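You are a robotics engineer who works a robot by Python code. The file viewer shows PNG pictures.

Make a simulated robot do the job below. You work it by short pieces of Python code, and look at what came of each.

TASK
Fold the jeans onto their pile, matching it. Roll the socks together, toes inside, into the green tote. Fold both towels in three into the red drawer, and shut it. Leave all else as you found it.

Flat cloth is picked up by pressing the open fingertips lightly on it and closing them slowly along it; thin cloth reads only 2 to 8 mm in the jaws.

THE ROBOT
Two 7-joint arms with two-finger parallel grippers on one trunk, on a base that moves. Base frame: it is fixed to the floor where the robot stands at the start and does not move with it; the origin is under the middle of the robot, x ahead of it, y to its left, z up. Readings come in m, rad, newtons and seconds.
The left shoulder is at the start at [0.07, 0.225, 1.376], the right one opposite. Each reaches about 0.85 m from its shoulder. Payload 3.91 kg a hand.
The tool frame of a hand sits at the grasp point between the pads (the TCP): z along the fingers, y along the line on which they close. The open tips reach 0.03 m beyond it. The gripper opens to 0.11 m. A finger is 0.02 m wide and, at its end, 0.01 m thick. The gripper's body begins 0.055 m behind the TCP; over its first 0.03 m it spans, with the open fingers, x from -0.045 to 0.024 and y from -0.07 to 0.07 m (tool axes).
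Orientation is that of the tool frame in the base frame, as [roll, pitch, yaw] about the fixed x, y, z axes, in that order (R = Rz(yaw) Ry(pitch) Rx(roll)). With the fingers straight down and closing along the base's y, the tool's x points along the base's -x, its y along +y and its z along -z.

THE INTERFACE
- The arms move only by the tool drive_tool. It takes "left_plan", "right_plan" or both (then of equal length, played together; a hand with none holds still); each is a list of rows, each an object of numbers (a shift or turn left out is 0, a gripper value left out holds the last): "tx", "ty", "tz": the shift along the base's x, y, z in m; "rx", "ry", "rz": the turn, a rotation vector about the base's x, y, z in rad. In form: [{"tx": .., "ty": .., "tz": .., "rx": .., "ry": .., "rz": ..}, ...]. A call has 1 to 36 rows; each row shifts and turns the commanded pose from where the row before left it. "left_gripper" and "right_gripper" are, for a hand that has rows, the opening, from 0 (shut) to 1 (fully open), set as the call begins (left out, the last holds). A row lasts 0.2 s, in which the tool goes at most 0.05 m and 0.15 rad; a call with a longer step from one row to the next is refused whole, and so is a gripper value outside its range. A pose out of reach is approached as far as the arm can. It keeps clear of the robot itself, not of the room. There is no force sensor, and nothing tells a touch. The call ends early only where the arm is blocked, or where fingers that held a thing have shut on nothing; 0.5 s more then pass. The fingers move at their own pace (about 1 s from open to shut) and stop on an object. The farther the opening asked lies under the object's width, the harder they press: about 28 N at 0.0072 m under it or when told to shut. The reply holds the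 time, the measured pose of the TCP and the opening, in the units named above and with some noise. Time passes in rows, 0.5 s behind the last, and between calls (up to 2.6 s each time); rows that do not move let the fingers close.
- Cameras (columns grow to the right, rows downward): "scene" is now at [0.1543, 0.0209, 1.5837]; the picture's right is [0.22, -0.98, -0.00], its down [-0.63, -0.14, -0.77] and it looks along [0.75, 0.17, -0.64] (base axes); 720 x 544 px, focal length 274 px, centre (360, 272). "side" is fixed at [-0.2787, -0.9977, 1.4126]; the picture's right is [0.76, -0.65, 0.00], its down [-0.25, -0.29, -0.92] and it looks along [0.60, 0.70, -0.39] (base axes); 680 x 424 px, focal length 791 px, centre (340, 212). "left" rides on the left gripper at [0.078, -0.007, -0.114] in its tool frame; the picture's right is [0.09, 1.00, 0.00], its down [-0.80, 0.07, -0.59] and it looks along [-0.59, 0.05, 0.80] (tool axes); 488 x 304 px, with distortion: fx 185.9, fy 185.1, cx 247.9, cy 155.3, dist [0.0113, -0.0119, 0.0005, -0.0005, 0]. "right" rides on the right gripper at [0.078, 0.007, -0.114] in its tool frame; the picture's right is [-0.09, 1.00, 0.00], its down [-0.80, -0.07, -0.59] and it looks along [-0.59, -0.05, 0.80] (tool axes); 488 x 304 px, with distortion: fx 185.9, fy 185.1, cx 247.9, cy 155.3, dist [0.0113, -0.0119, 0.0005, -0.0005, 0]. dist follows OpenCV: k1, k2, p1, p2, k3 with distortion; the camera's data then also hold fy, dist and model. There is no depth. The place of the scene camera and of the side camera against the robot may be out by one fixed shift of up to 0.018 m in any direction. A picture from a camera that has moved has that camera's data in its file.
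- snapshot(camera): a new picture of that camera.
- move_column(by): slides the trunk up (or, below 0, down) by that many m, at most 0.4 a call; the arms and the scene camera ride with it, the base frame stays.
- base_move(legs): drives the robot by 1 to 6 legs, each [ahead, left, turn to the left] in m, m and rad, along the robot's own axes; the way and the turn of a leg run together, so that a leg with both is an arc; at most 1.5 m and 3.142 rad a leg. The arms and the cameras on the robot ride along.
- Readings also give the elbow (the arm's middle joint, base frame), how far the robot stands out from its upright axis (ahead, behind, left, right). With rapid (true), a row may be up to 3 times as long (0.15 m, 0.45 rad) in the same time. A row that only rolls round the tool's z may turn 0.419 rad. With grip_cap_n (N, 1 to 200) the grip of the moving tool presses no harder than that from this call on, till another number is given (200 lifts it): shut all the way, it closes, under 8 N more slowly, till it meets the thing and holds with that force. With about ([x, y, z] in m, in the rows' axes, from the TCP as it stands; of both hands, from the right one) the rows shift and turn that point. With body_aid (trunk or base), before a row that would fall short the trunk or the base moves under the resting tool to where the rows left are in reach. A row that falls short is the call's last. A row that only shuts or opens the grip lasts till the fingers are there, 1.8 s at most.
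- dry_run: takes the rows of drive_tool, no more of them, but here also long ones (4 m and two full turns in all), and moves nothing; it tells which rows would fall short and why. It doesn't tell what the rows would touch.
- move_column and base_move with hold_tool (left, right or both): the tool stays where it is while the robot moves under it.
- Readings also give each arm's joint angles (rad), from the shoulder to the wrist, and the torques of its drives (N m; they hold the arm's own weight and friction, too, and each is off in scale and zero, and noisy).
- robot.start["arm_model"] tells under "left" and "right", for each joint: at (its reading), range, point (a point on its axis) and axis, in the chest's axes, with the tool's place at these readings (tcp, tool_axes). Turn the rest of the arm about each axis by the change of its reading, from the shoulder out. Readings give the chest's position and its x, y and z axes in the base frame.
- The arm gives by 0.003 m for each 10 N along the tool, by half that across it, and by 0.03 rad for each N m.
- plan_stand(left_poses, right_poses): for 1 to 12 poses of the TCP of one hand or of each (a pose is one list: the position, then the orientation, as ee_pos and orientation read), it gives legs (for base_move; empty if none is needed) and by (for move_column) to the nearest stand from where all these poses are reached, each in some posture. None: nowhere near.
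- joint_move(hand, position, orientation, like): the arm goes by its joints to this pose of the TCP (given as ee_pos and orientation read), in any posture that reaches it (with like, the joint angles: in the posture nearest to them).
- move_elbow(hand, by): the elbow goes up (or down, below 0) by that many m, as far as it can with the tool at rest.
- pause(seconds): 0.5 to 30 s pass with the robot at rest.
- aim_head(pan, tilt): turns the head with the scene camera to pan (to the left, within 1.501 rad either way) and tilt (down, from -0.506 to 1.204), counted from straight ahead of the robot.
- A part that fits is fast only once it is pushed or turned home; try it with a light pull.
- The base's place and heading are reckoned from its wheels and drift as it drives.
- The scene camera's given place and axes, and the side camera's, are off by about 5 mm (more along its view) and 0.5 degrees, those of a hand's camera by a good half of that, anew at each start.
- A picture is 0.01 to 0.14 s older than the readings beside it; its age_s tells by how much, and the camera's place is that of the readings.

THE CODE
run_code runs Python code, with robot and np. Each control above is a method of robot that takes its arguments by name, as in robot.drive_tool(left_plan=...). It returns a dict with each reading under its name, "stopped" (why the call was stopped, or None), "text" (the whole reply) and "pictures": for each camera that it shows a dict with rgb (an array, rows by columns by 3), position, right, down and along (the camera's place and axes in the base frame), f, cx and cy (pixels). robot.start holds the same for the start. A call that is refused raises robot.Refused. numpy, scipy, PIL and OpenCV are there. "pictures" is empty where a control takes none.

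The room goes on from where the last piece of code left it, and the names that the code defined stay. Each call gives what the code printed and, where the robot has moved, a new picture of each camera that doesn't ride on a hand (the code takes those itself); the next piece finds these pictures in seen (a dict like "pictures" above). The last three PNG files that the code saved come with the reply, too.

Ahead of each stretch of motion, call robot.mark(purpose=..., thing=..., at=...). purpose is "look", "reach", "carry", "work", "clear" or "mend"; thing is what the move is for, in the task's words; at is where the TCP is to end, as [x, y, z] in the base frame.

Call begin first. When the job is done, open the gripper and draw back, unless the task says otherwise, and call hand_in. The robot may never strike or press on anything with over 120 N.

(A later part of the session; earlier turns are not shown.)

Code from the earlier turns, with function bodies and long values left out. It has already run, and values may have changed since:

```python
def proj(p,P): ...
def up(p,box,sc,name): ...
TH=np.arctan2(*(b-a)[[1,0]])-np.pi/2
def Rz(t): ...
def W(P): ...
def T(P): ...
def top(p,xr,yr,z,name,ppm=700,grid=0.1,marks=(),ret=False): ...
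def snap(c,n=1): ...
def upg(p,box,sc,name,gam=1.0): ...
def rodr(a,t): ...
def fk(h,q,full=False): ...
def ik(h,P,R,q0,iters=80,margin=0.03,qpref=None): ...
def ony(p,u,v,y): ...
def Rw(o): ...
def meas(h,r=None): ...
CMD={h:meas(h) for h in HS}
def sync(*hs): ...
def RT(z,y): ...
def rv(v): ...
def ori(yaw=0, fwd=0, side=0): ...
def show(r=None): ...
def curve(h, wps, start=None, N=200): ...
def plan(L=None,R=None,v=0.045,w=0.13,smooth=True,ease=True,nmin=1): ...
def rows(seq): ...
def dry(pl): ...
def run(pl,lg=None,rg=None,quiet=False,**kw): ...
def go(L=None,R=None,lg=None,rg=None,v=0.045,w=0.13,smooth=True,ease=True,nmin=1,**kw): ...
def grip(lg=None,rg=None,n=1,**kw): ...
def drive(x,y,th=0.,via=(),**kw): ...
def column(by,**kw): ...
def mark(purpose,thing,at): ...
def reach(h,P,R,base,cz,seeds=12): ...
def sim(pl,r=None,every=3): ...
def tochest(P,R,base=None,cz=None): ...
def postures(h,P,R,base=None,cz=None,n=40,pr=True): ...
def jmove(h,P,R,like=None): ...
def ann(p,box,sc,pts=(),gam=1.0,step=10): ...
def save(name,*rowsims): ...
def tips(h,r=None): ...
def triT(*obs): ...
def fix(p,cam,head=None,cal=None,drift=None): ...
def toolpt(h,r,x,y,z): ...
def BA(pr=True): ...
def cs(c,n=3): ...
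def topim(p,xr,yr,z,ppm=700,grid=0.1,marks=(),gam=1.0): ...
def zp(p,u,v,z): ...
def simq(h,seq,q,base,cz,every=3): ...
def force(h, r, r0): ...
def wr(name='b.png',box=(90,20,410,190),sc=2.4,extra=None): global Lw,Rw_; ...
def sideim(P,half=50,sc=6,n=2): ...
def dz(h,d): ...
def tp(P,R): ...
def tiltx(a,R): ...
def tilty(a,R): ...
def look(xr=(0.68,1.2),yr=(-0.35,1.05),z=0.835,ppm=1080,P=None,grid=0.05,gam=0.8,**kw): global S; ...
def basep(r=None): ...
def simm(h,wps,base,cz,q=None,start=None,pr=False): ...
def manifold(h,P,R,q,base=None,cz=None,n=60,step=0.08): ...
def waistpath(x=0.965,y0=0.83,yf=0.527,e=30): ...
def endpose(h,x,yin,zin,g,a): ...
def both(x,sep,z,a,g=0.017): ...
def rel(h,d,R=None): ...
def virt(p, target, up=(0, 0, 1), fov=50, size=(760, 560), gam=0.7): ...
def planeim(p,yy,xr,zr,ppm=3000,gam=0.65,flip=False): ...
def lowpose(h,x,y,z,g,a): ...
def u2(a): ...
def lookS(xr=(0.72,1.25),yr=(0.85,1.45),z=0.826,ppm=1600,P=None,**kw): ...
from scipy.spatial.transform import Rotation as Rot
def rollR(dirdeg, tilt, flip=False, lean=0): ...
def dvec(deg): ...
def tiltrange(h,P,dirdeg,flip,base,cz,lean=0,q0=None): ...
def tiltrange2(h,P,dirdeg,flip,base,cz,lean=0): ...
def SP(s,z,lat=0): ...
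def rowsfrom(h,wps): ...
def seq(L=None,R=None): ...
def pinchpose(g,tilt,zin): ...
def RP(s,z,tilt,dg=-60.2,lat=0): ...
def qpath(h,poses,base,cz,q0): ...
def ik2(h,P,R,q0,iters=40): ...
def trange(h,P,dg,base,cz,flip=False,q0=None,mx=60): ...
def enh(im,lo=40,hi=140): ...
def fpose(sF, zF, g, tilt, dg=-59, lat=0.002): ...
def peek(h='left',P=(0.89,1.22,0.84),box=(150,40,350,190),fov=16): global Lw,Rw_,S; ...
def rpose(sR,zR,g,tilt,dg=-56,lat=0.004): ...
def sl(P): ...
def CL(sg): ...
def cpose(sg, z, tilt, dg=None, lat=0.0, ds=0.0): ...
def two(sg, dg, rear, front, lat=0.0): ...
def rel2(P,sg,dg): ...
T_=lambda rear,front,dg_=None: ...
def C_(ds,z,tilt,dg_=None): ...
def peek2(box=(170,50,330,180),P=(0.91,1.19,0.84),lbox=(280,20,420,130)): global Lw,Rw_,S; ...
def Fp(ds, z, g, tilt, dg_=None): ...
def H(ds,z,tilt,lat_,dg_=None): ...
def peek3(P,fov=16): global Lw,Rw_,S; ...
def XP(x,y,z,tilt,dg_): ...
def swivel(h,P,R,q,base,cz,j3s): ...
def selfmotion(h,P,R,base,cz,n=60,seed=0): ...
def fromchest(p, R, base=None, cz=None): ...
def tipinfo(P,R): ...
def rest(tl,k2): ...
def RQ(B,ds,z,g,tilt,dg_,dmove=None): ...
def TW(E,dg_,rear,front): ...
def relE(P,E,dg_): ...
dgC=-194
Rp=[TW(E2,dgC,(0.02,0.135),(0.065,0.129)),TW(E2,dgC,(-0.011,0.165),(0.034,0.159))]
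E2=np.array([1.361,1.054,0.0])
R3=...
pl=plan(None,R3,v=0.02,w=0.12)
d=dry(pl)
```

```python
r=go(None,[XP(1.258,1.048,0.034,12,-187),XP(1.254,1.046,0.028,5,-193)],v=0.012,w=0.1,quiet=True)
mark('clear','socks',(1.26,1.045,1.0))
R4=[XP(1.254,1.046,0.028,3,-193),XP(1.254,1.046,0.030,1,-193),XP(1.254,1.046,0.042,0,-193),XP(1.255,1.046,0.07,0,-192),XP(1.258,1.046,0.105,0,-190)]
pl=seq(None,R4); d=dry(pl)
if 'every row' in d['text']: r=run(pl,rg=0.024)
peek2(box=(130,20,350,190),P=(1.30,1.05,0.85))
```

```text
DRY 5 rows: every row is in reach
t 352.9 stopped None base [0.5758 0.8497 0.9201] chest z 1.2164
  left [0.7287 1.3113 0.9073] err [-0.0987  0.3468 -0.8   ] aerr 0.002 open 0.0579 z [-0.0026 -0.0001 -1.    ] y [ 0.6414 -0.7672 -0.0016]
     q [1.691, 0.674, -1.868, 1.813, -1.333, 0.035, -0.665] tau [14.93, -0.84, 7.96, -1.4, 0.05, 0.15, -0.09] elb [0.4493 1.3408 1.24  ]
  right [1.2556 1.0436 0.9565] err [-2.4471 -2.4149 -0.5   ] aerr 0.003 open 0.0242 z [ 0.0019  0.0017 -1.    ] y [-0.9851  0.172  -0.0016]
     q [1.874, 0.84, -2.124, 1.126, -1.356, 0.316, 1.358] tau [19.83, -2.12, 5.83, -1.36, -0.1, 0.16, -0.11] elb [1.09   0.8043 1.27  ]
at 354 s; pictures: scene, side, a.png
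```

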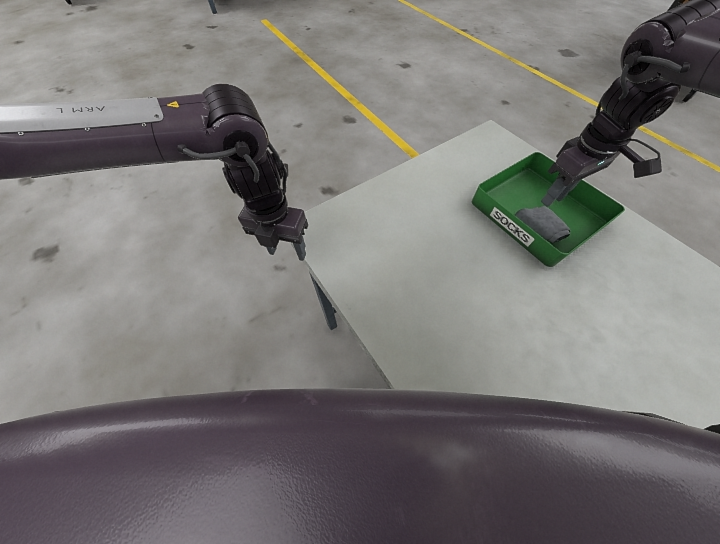

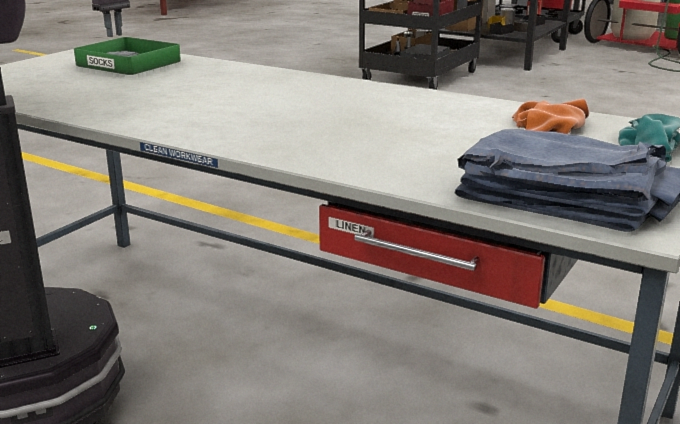

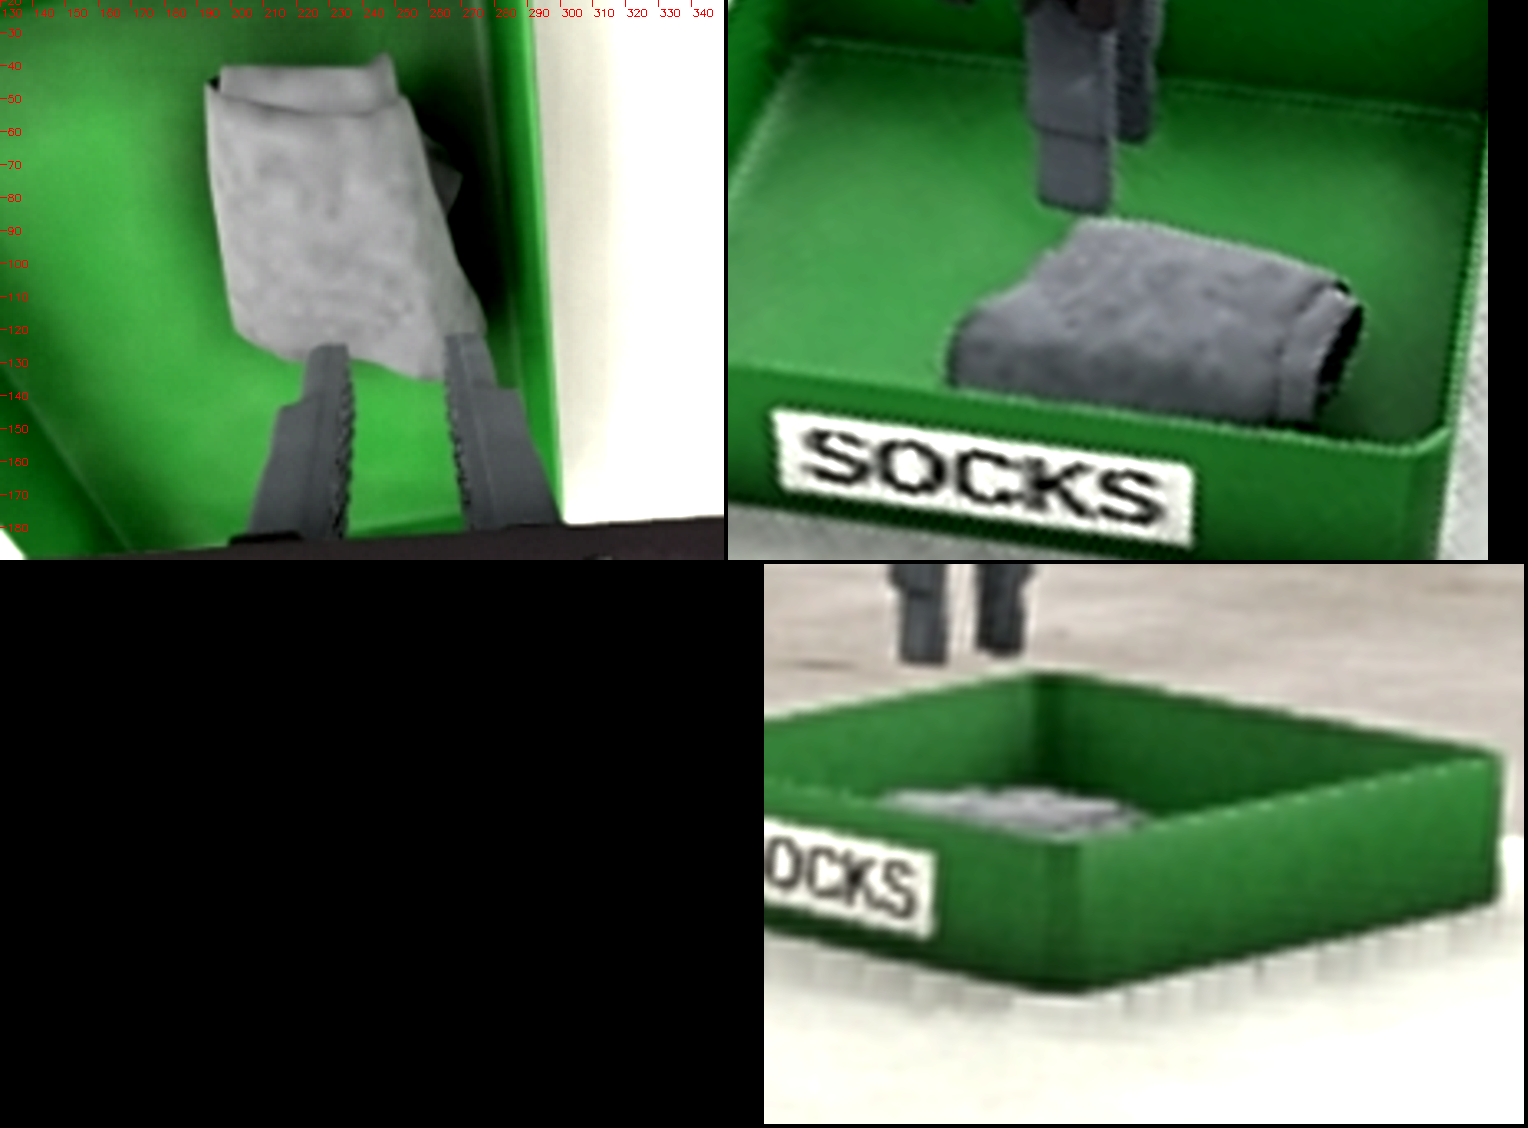

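```python
mark('reach','towels',(1.2,-0.33,1.1))
r=column(0.21)
r=drive(0.625,-0.04,-0.04,via=[(0.59,0.42,0.35)])
S=cs('scene',5); Rw_=cs('right',3); Lw=cs('left',3)
t1=topim(S,(0.66,1.56),(-0.80,0.30),0.825,ppm=1150,grid=0.1)
save('a.png',[t1]); save('b.png',[ann(Rw_,(0,0,488,304),2,step=50)],[ann(Lw,(0,0,488,304),2,step=50)])
```

```text
t 356.8 stopped None base [0.5773 0.8506 0.92  ] chest z 1.4266
  left [0.7294 1.311  1.1167] err [0. 0. 0.] aerr 0.000 open 0.0579 z [-0.0026 -0.0001 -1.    ] y [ 0.6414 -0.7672 -0.0016]
     q [1.691, 0.675, -1.868, 1.819, -1.332, 0.033, -0.661] tau [14.86, -0.14, 8.08, -0.49, 0.0, 0.12, -0.01] elb [0.4493 1.3408 1.45  ]
  right [1.2563 1.0447 1.1649] err [0. 0. 0.] aerr 0.000 open 0.0242 z [ 0.0019  0.0017 -1.    ] y [-0.9851  0.172  -0.0016]
     q [1.866, 0.845, -2.108, 1.127, -1.36, 0.305, 1.358] tau [19.89, -1.04, 5.72, -0.85, -0.28, 0.0, -0.04] elb [1.0897 0.8034 1.478 ]
t 362.3 stopped None base [ 0.6258 -0.0359 -0.0427] chest z 1.4266
  left [1.0909 0.1024 1.117 ] err [0. 0. 0.] aerr 0.000 open 0.0579 z [-0.001  0.004 -1.   ] y [-0.2635 -0.9647 -0.0036]
     q [1.693, 0.674, -1.869, 1.817, -1.337, 0.033, -0.661] tau [14.61, -1.19, 8.18, -0.84, 0.05, 0.11, -0.04] elb [0.9547 0.3468 1.451 ]
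  right [ 1.1733 -0.482   1.1669] err [0. 0. 0.] aerr 0.000 open 0.0242 z [ 0.0033 -0.0024 -1.    ] y [-0.4223  0.9065 -0.0036]
     q [1.868, 0.843, -2.108, 1.129, -1.361, 0.305, 1.358] tau [18.6, -0.56, 5.12, -1.53, -0.1, 0.13, -0.14] elb [ 0.8795 -0.4861  1.479 ]
at 362 s; pictures: scene, side, a.png, b.png
```

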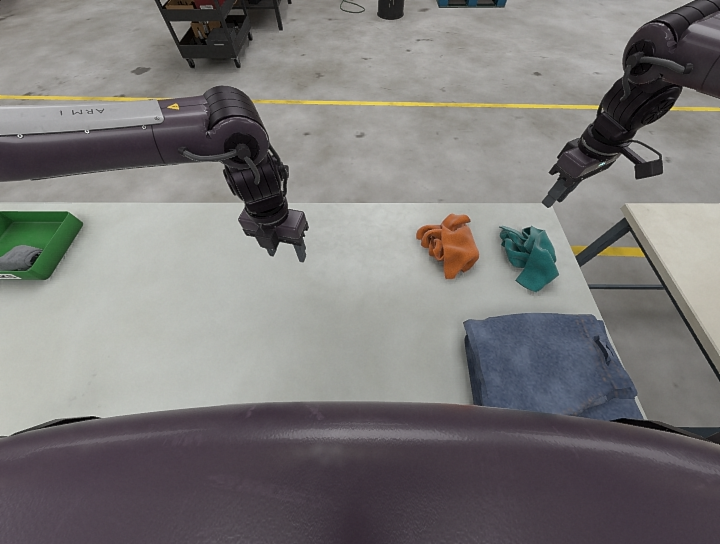

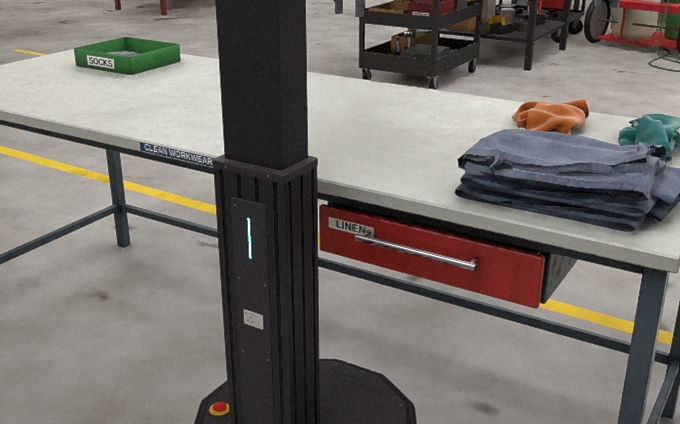

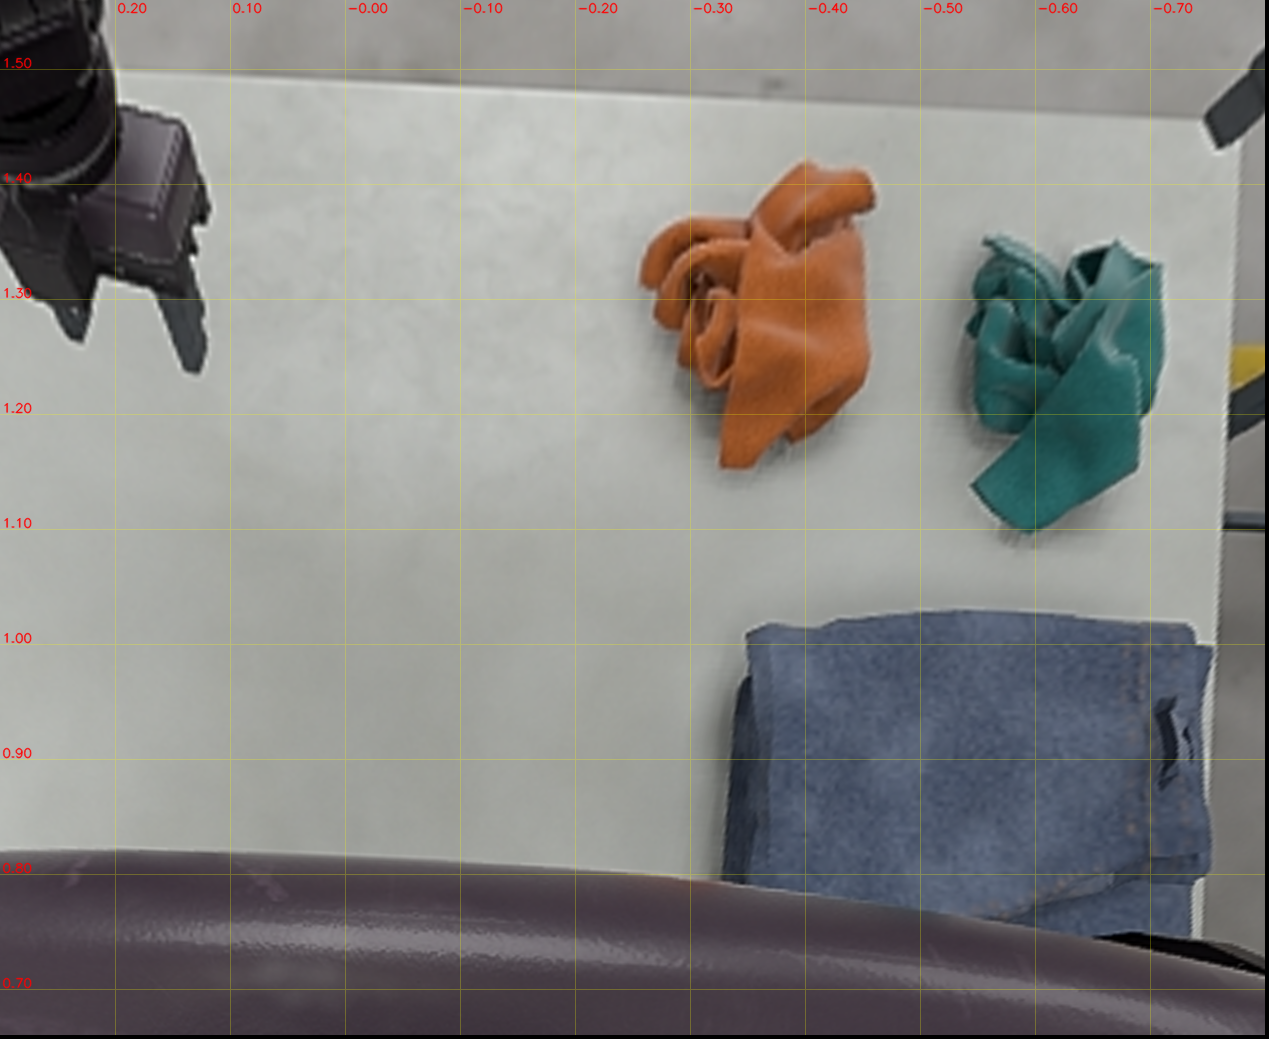

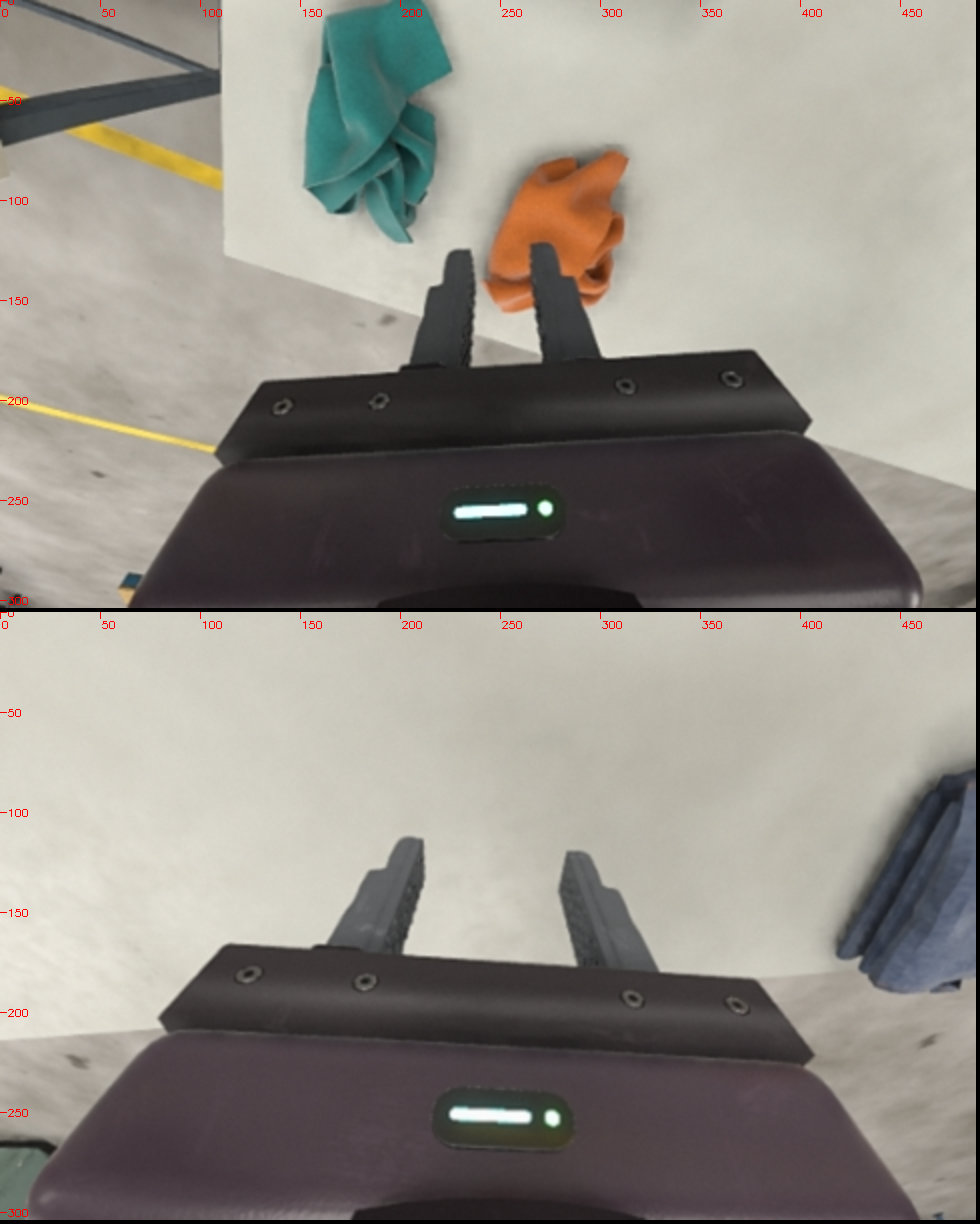

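```python
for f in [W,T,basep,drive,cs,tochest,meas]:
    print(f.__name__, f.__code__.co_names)
S=cs('scene',10); Rw_=cs('right',10); Sd=cs('side',8)
save('a.png',[ann(S,(405,200,575,300),8.5,gam=0.8)])
save('b.png',[ann(Rw_,(140,0,330,170),5.5,gam=0.8)],[ann(Sd,(500,85,680,165),5.8,gam=0.8)])
print([np.round(zp(S,u,v,0.8215),3) for u,v in [(100,203),(300,203),(553,203),(647,420)]])
```

```text
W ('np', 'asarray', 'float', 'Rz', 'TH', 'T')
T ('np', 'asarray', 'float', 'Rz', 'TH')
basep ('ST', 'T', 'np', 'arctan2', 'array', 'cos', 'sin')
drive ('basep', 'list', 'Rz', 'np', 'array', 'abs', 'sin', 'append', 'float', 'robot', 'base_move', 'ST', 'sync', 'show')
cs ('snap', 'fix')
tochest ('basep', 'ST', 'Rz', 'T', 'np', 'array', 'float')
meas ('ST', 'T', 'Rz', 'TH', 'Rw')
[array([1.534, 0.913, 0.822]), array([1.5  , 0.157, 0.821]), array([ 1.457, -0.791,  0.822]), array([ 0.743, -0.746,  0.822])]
at 362 s; pictures: a.png, b.png
```

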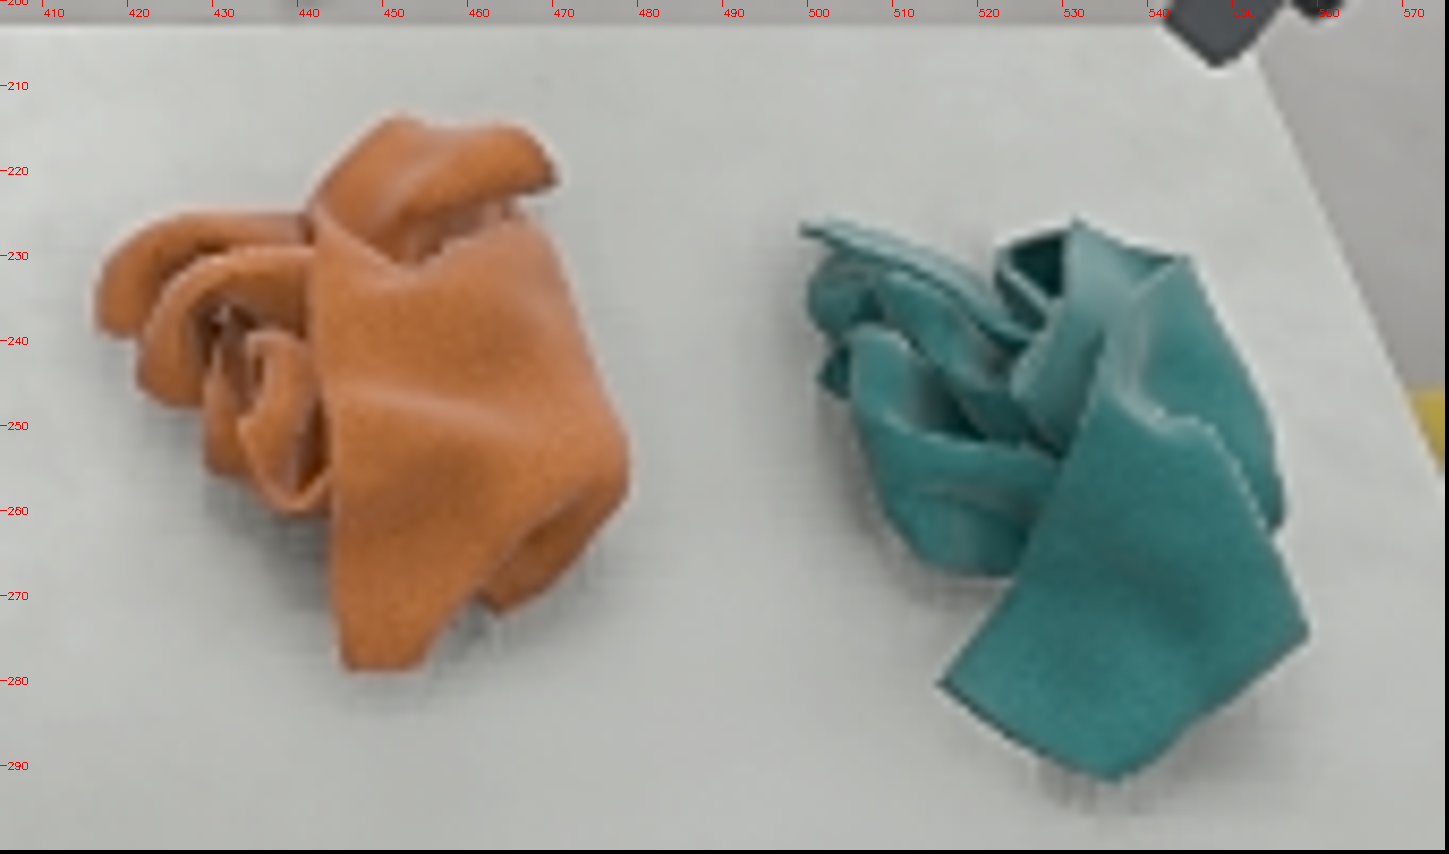

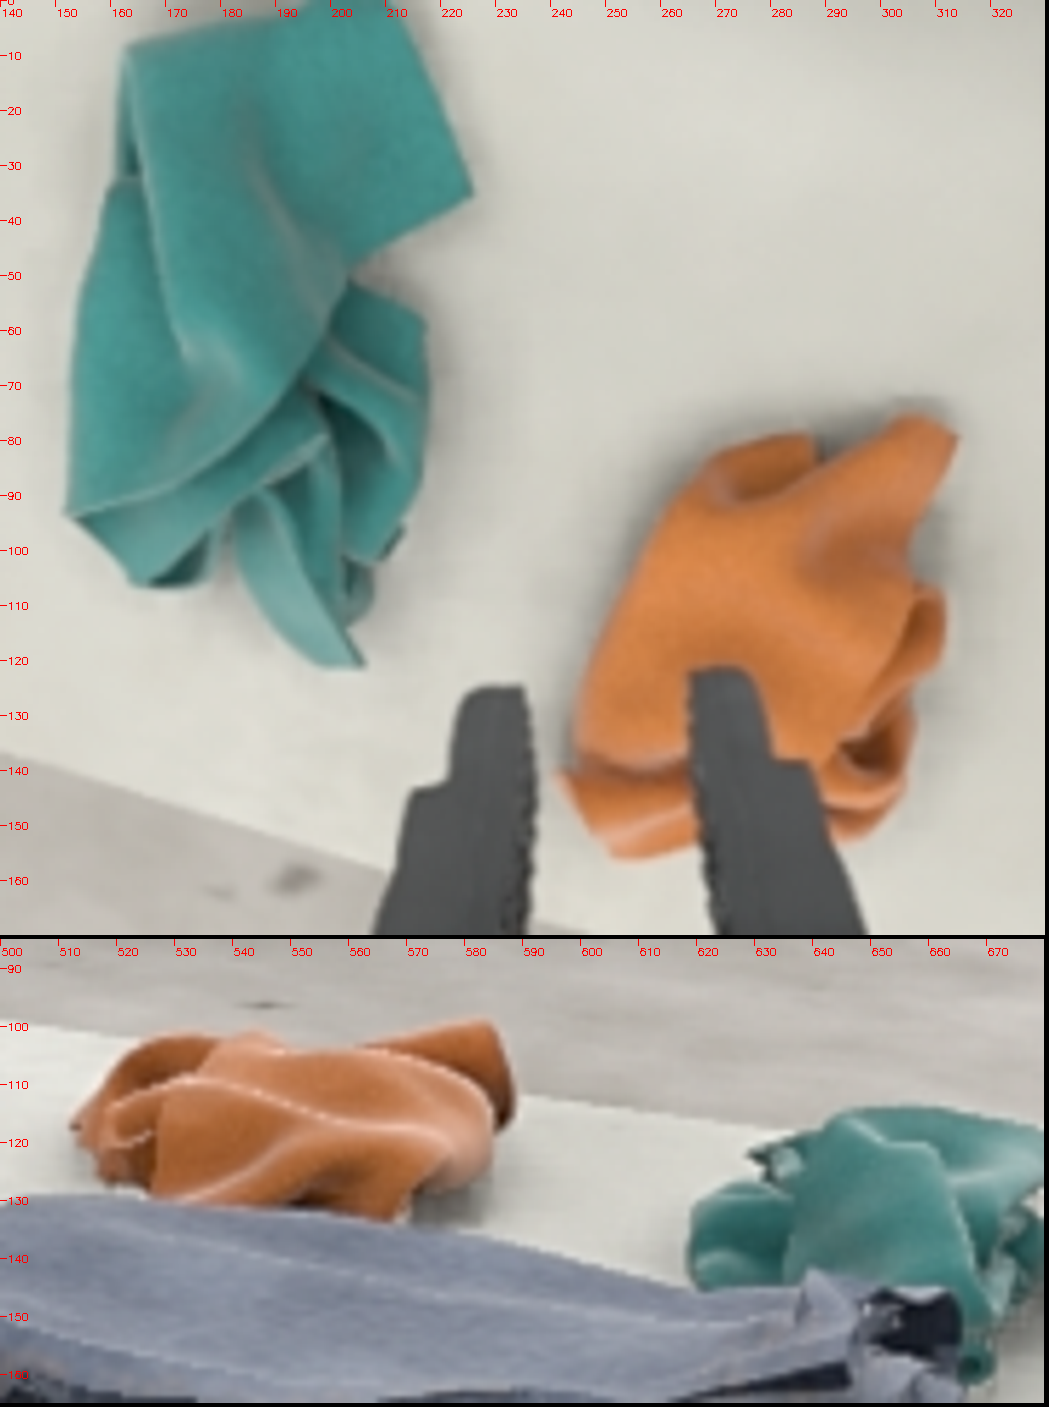

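```python
TH=TH-0.045
sync(); show()
print([np.round(zp(S,u,v,0.8215),3) for u,v in [(100,203),(300,203),(553,203),(647,420)]])
print('corner',triT((S,445.3,278.3),(Rw_,314,79)))
print('blunt',triT((S,454,278.5),(Rw_,305,75)))
print('fold end',triT((S,464,272),(Rw_,285,78.5)))
print('teal corner',triT((S,515.3,280.3),(Rw_,226,35)))
print('teal r',triT((S,559,274.5),(Rw_,163,8)))
print('teal far pt',triT((S,499.5,227),(Rw_,206.5,121)))
print('orange far pt',triT((S,470.5,221.5),(Rw_,241.5,140.5)))
print('orange edge top',triT((S,443,246),(Rw_,301,120)))
t1=topim(S,(1.05,1.50),(-0.72,-0.15),0.84,ppm=1300,grid=0.05)
t2=topim(Rw_,(1.05,1.50),(-0.72,-0.15),0.84,ppm=1300,grid=0.05)
save('a.png',[t1,t2])
```

```text
t 362.3 stopped None base [ 0.6268 -0.0077  0.0023] chest z 1.4266
  left [1.0852 0.1513 1.117 ] err [0. 0. 0.] aerr 0.000 open 0.0579 z [-0.0012  0.0039 -1.    ] y [-0.2198 -0.9755 -0.0036]
     q [1.693, 0.674, -1.869, 1.817, -1.337, 0.033, -0.661] tau [14.61, -1.19, 8.18, -0.84, 0.05, 0.11, -0.04] elb [0.9381 0.3894 1.451 ]
  right [ 1.1938 -0.4287  1.1669] err [0. 0. 0.] aerr 0.000 open 0.0242 z [ 0.0034 -0.0023 -1.    ] y [-0.4626  0.8865 -0.0036]
     q [1.868, 0.843, -2.108, 1.129, -1.361, 0.305, 1.358] tau [18.6, -0.56, 5.12, -1.53, -0.1, 0.13, -0.14] elb [ 0.9005 -0.446   1.479 ]
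[array([1.492, 0.981, 0.822]), array([1.491, 0.224, 0.821]), array([ 1.491, -0.725,  0.822]), array([ 0.776, -0.712,  0.822])]
corner (array([ 1.1702, -0.2756,  0.8201]), [0.0013, 0.0013])
blunt (array([ 1.1693, -0.3016,  0.8228]), [0.0001, 0.0001])
fold end (array([ 1.1946, -0.3393,  0.8193]), [0.0005, 0.0005])
teal corner (array([ 1.1648, -0.4953,  0.8202]), [0.0003, 0.0003])
teal r (array([ 1.1649, -0.6091,  0.8584]), [0.0004, 0.0004])
teal far pt (array([ 1.3571, -0.4809,  0.8471]), [0.0003, 0.0003])
orange far pt (array([ 1.3698, -0.3797,  0.8604]), [0.0001, 0.0001])
orange edge top (array([ 1.2582, -0.2687,  0.8695]), [0.0032, 0.0032])
at 362 s; pictures: a.png
```

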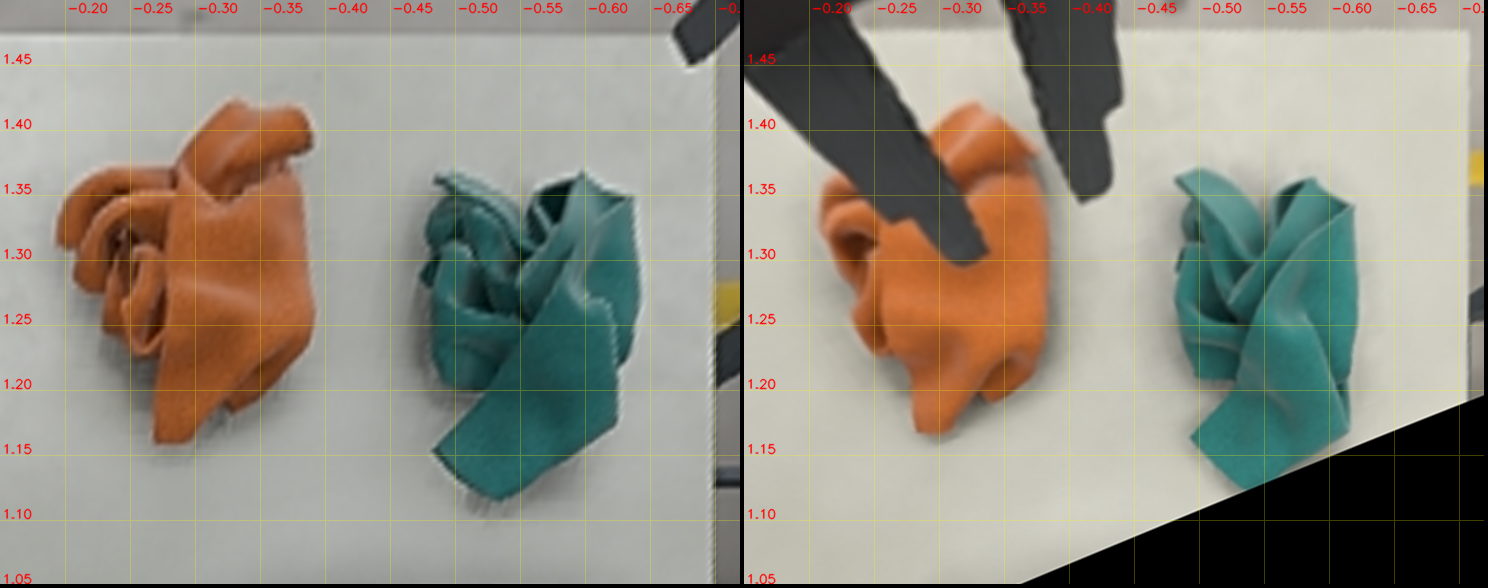

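```python
def GP(x,y,z,R): return tp(np.array([x,y,z]),R)
Rg=tiltx(6,ori(0))
mark('reach','orange towel (corner)',(1.183,-0.291,0.853))
Rp=[GP(1.185,-0.34,1.02,tiltx(4,ori(12))),GP(1.180,-0.293,0.90,Rg),GP(1.181,-0.291,0.862,Rg)]
pl=plan(None,Rp,v=0.04); d=dry(pl)
if 'every row' in d['text']: r=run(pl,rg=0.056,grip_cap_n=200)
Rw_=cs('right',4)
save('a.png',[ann(Rw_,(150,20,350,200),4.5,gam=0.8),topim(Rw_,(1.12,1.28),(-0.37,-0.21),0.825,ppm=4500,grid=0.02)])
```

```text
DRY 10 rows: every row is in reach
t 364.7 stopped None base [ 0.6265 -0.0099  0.002 ] chest z 1.4267
  left [1.0847 0.1494 1.1174] err [-0.525  -1.9299  0.4   ] aerr 0.002 open 0.0579 z [-0.0007  0.0059 -1.    ] y [-0.2198 -0.9755 -0.0056]
     q [1.693, 0.674, -1.869, 1.819, -1.337, 0.031, -0.661] tau [14.93, -0.43, 7.89, -0.61, 0.1, 0.07, -0.05] elb [0.9379 0.3884 1.451 ]
  right [ 1.1772 -0.2933  0.8913] err [-0.6747 -2.3044 -0.5357] aerr 0.004 open 0.0561 z [ 0.1058  0.0019 -0.9944] y [-0.0031  1.      0.0016]
     q [1.236, 0.585, -2.0, 1.038, -0.805, -0.009, 2.105] tau [19.32, 3.11, 4.86, 0.75, 0.1, -0.05, -0.14] elb [ 0.9372 -0.3835  1.333 ]
at 365 s; pictures: scene, side, a.png
```

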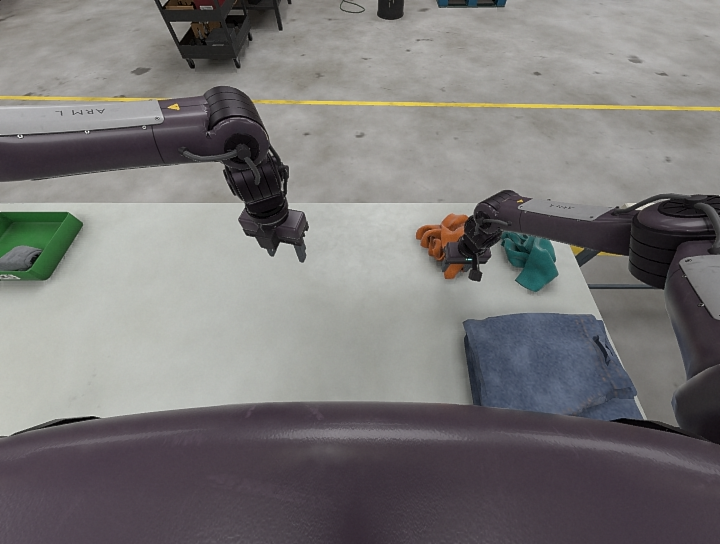

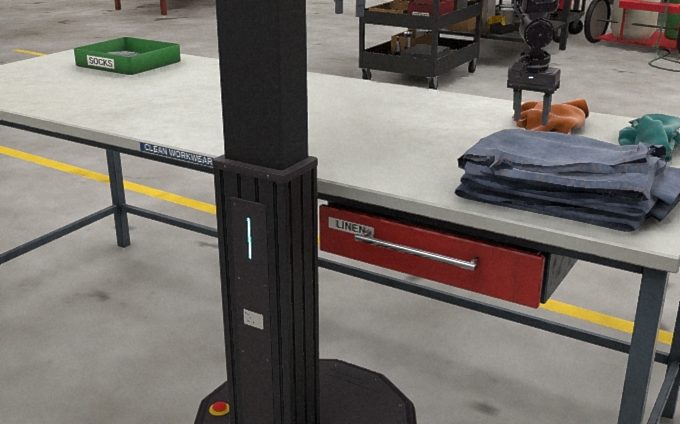

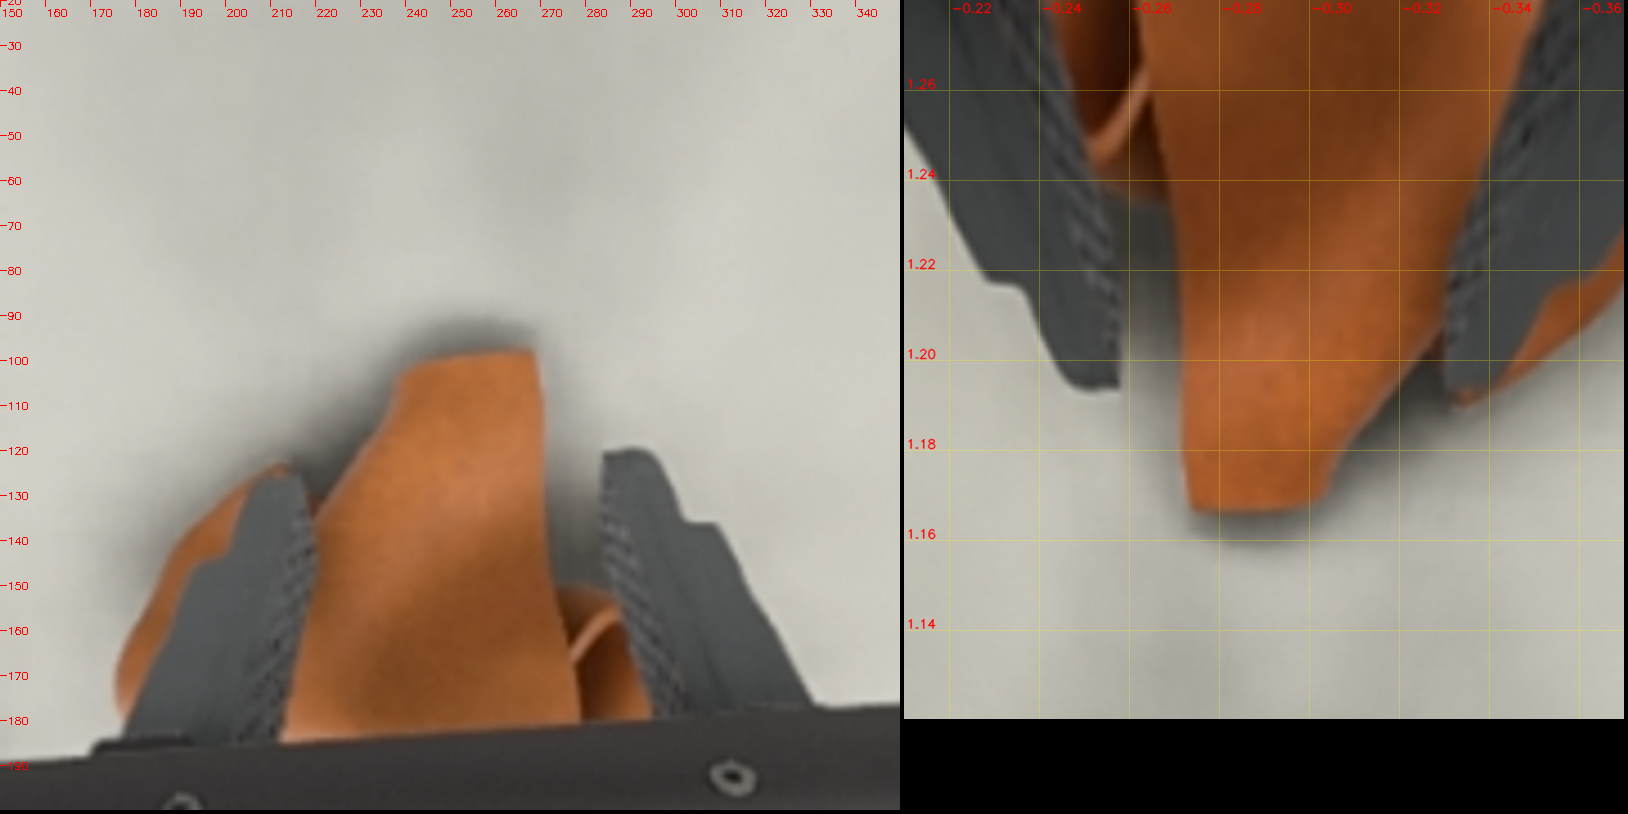

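```python
r=go(None,[GP(1.179,-0.2875,0.8235,Rg)],v=0.015,nmin=3,quiet=True)
mark('work','orange towel (lift it by the corner)',(1.1,-0.08,1.4))
r=run(seq(None,[GP(1.179,-0.2875,0.8235+k,Rg) for k in (0,0,0.0003,0.0008,0.0015)]),rg=0.0,grip_cap_n=18)
Rw_=cs('right',4); S=cs('scene',4)
save('a.png',[ann(Rw_,(150,20,350,200),4,gam=0.8),virt(S,np.array([1.2,-0.29,0.85]),fov=20,gam=0.8)])
for P,t in [((1.12,-0.08,1.42),60),((1.12,-0.08,1.45),75),((1.10,-0.10,1.40),45)]:
    Rp=[GP(1.19,-0.28,0.93,tiltx(10,ori(0))),GP(1.19,-0.24,1.10,tiltx(t*0.4,ori(0))),GP(1.15,-0.15,1.30,tiltx(t*0.75,ori(0))),GP(*P,tiltx(t,ori(0)))]
    d=dry(plan(None,Rp,v=0.04)); print(simm('right',Rp,basep(),1.4267))
```

```text
t 369.1 stopped None base [ 0.6264 -0.0096  0.002 ] chest z 1.4267
  left [1.0847 0.1496 1.1173] err [-0.4725 -1.7369  0.3   ] aerr 0.002 open 0.0579 z [-0.0007  0.0059 -1.    ] y [-0.2198 -0.9755 -0.0056]
     q [1.693, 0.674, -1.869, 1.817, -1.337, 0.033, -0.661] tau [14.63, -0.61, 7.71, -0.73, 0.11, 0.04, -0.05] elb [0.9379 0.3884 1.451 ]
  right [ 1.1752 -0.2897  0.8542] err [-0.7118 -2.2449 -0.6357] aerr 0.005 open 0.0051 z [ 0.1028  0.0039 -0.9947] y [-0.0033  1.      0.0036]
     q [1.143, 0.503, -1.993, 0.888, -0.752, 0.019, 2.068] tau [19.57, 3.28, 3.92, 0.65, -0.08, 0.17, -0.1] elb [ 0.9379 -0.3619  1.307 ]
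DRY 18 rows: right hand would fall short: row 15, 16, 17, 18 (row 15: joint 5, 7 at its end (1 is at the shoulder); short by 0.04 m and 0.07 rad; another posture of the arm reaches the last pose; with body_aid the robot looks for a place from which the rows are in reach)
(array([ 2.2573,  0.737 , -1.6052,  2.2237, -1.3861, -0.333 ,  2.922 ]), np.float64(0.06008349566739997), array([ 0.248 , -0.4108,  0.1501]))
DRY 19 rows: every row is in reach
(array([ 2.118 ,  0.8054, -1.5121,  2.3514, -1.3861, -0.6995,  2.922 ]), np.float64(0.06466592284510542), array([ 0.2547, -0.4265,  0.1179]))
DRY 18 rows: right hand would fall short: row 16, 17, 18 (row 16: joint 5, 7 at its end (1 is at the shoulder); short by 0.03 m and 0.052 rad; another posture of the arm reaches the last pose; with body_aid the robot looks for a place from which the rows are in reach)
(array([ 2.4265,  0.7126, -1.7284,  2.1542, -1.3861,  0.0362,  2.922 ]), np.float64(0.04721956692103282), array([ 0.225 , -0.4052,  0.1803]))
at 369 s; pictures: scene, side, a.png
```

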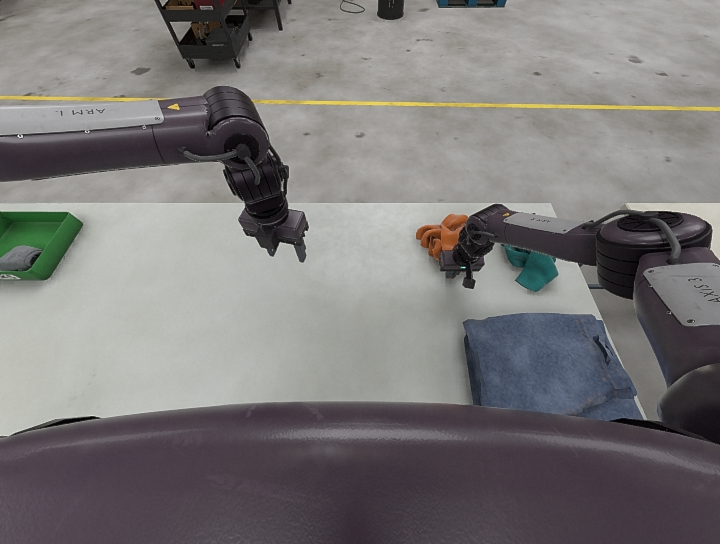

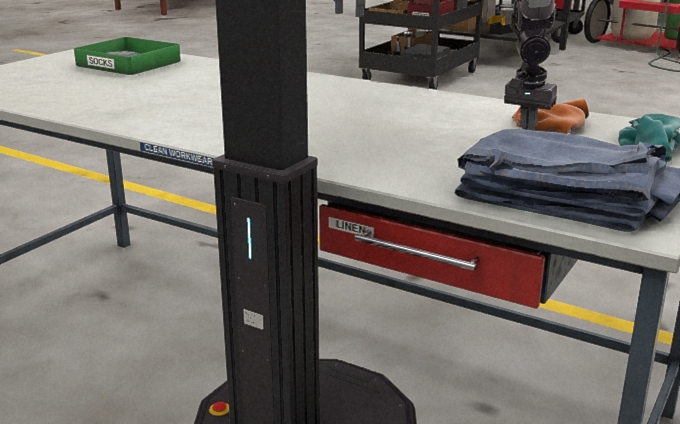

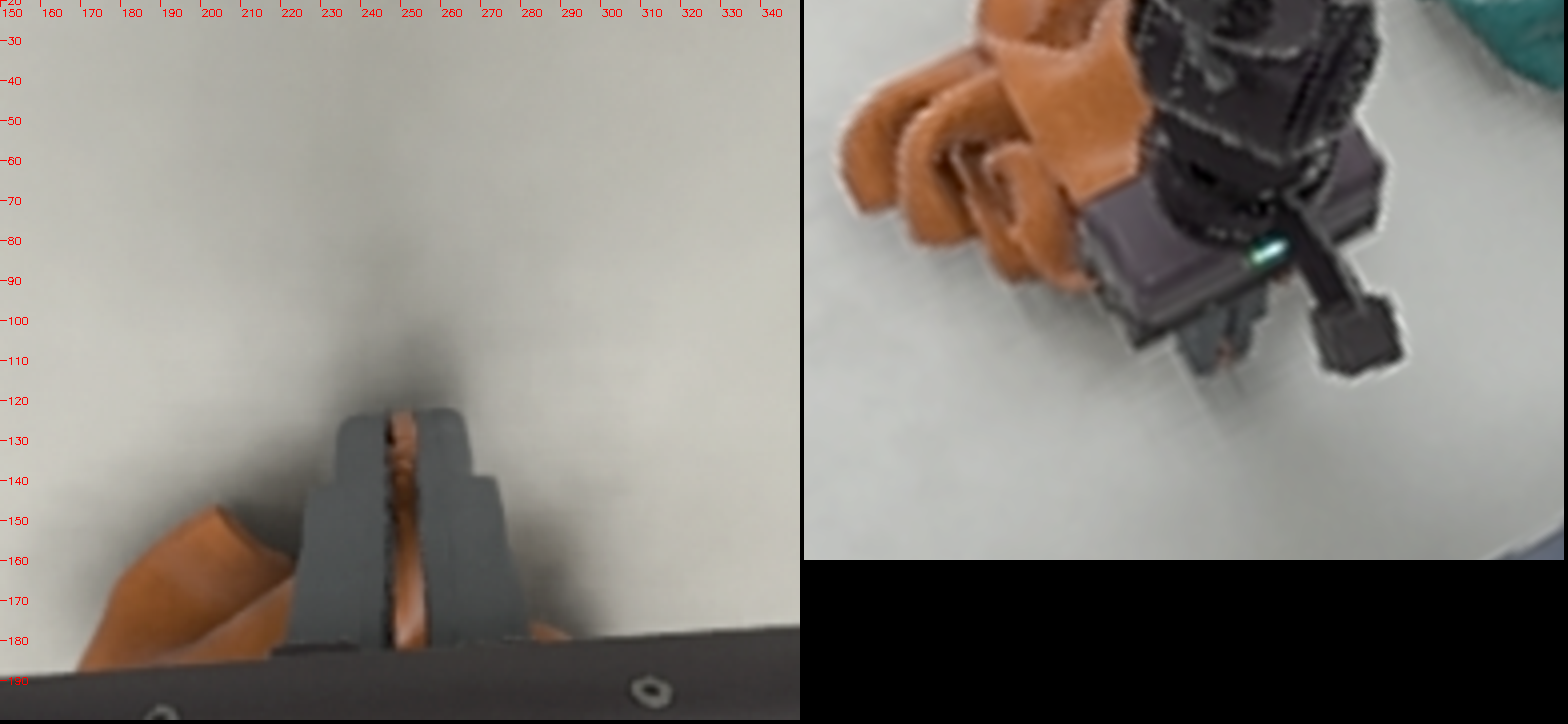

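```python
def Rzd(a): return Rot.from_euler('z',a,degrees=True).as_matrix()
def HO(az,pitch,yaw): 
    # fingers lean by pitch (from straight down) towards azimuth az; yaw = hand yaw before leaning
    ax=np.cross([0,0,-1],dvec(az)); return Rot.from_rotvec(ax*np.radians(pitch)).as_matrix()@ori(yaw)
Rp=[GP(1.20,-0.28,0.90,HO(0,8,15)),GP(1.21,-0.25,1.02,HO(10,14,70)),GP(1.19,-0.20,1.16,HO(25,25,135)),GP(1.15,-0.13,1.30,HO(40,45,195)),GP(1.11,-0.07,1.40,HO(45,68,225))]
pl=plan(None,Rp,v=0.04,w=0.145); d=dry(pl); print(simm('right',Rp,basep(),1.4267))
Lp=[GP(1.055,0.16,1.087,ori(-192)),GP(1.05,0.19,1.087,ori(-190)),GP(1.03,0.23,1.087,ori(-185)),GP(1.01,0.26,1.087,ori(-182)),GP(1.0,0.27,1.087,ori(-180))]
print(np.round(CMD['left'][1],2),np.round(ori(-192),2))
```

```text
DRY 31 rows: every row is in reach
(array([ 2.5794,  1.2135, -2.2811,  2.4165, -0.4195, -0.1161, -1.0824]), np.float64(0.00019619600399708), array([ 0.1401, -0.4998,  0.0948]))
[[ 0.98 -0.22 -0.  ]
 [-0.22 -0.98  0.  ]
 [-0.   -0.   -1.  ]] [[ 0.98 -0.21  0.  ]
 [-0.21 -0.98  0.  ]
 [ 0.    0.   -1.  ]]
at 369 s; pictures: scene, side
```

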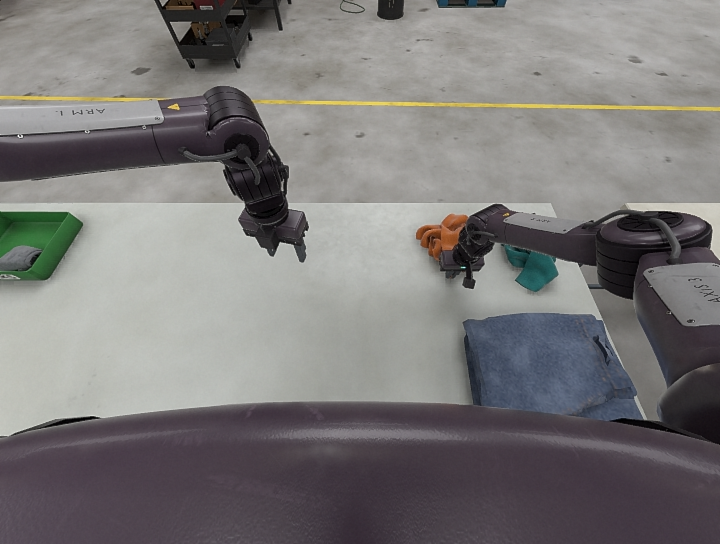

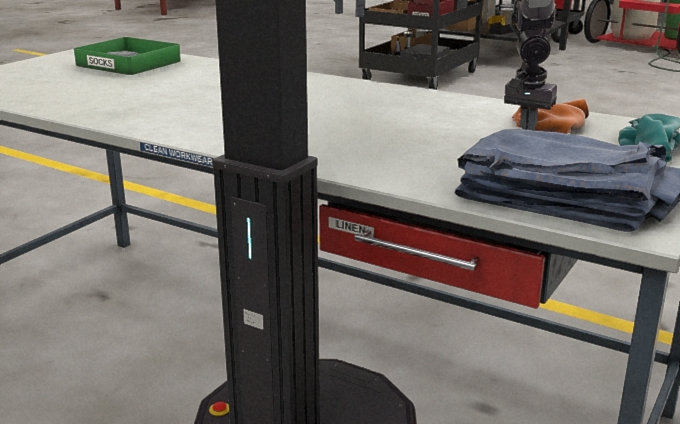

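```python
Lp=[GP(1.075,0.165,1.09,HO(-50,10,-197)),GP(1.05,0.18,1.10,HO(-52,28,-208)),GP(1.02,0.185,1.12,HO(-55,48,-220)),GP(1.0,0.18,1.14,HO(-57,66,-231)),GP(0.985,0.175,1.16,HO(-58,80,-238))]
pl=plan(Lp,Rp,v=0.04,w=0.145); d=dry(pl)
if 'every row' in d['text']: r=run(pl)
def hang(P,fov=55,name='a.png'):
    global S,Lw,Rw_,Sd
    S=cs('scene',4); Lw=cs('left',4); Rw_=cs('right',3); Sd=cs('side',3)
    save(name,[virt(S,np.array(P),fov=fov,size=(740,740),gam=0.8),virt(Lw,np.array(P),fov=95,size=(740,740),gam=0.8)])
    save('b.png',[ann(Lw,(0,0,488,304),1.6,step=50),ann(Rw_,(0,0,488,304),1.6,step=50)])
hang((1.11,-0.07,1.13))
```

```text
DRY 31 rows: every row is in reach
t 376.3 stopped None base [ 0.6229 -0.0087  0.002 ] chest z 1.4267
  left [0.9689 0.1983 1.1659] err [-0.4082 -1.7513  0.6906] aerr 0.002 open 0.0579 z [ 0.523  -0.8344 -0.1739] y [-0.8474 -0.5309 -0.0011]
     q [1.274, 1.796, -2.201, 2.271, 0.234, 0.559, -2.297] tau [3.4, 2.39, 4.87, 4.25, 1.35, 0.68, -0.02] elb [0.6398 0.512  1.431 ]
  right [ 1.0897 -0.0917  1.4111] err [-0.6776 -1.9856 -0.1382] aerr 0.006 open 0.0048 z [ 0.6571  0.6553 -0.3726] y [ 0.7047 -0.7095 -0.0051]
     q [2.311, 1.283, -1.972, 2.419, -0.529, -0.124, -1.114] tau [9.99, -2.55, 6.63, -1.76, 1.84, -0.46, -0.16] elb [ 0.7756 -0.5167  1.491 ]
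at 378 s; pictures: scene, side, a.png, b.png
```

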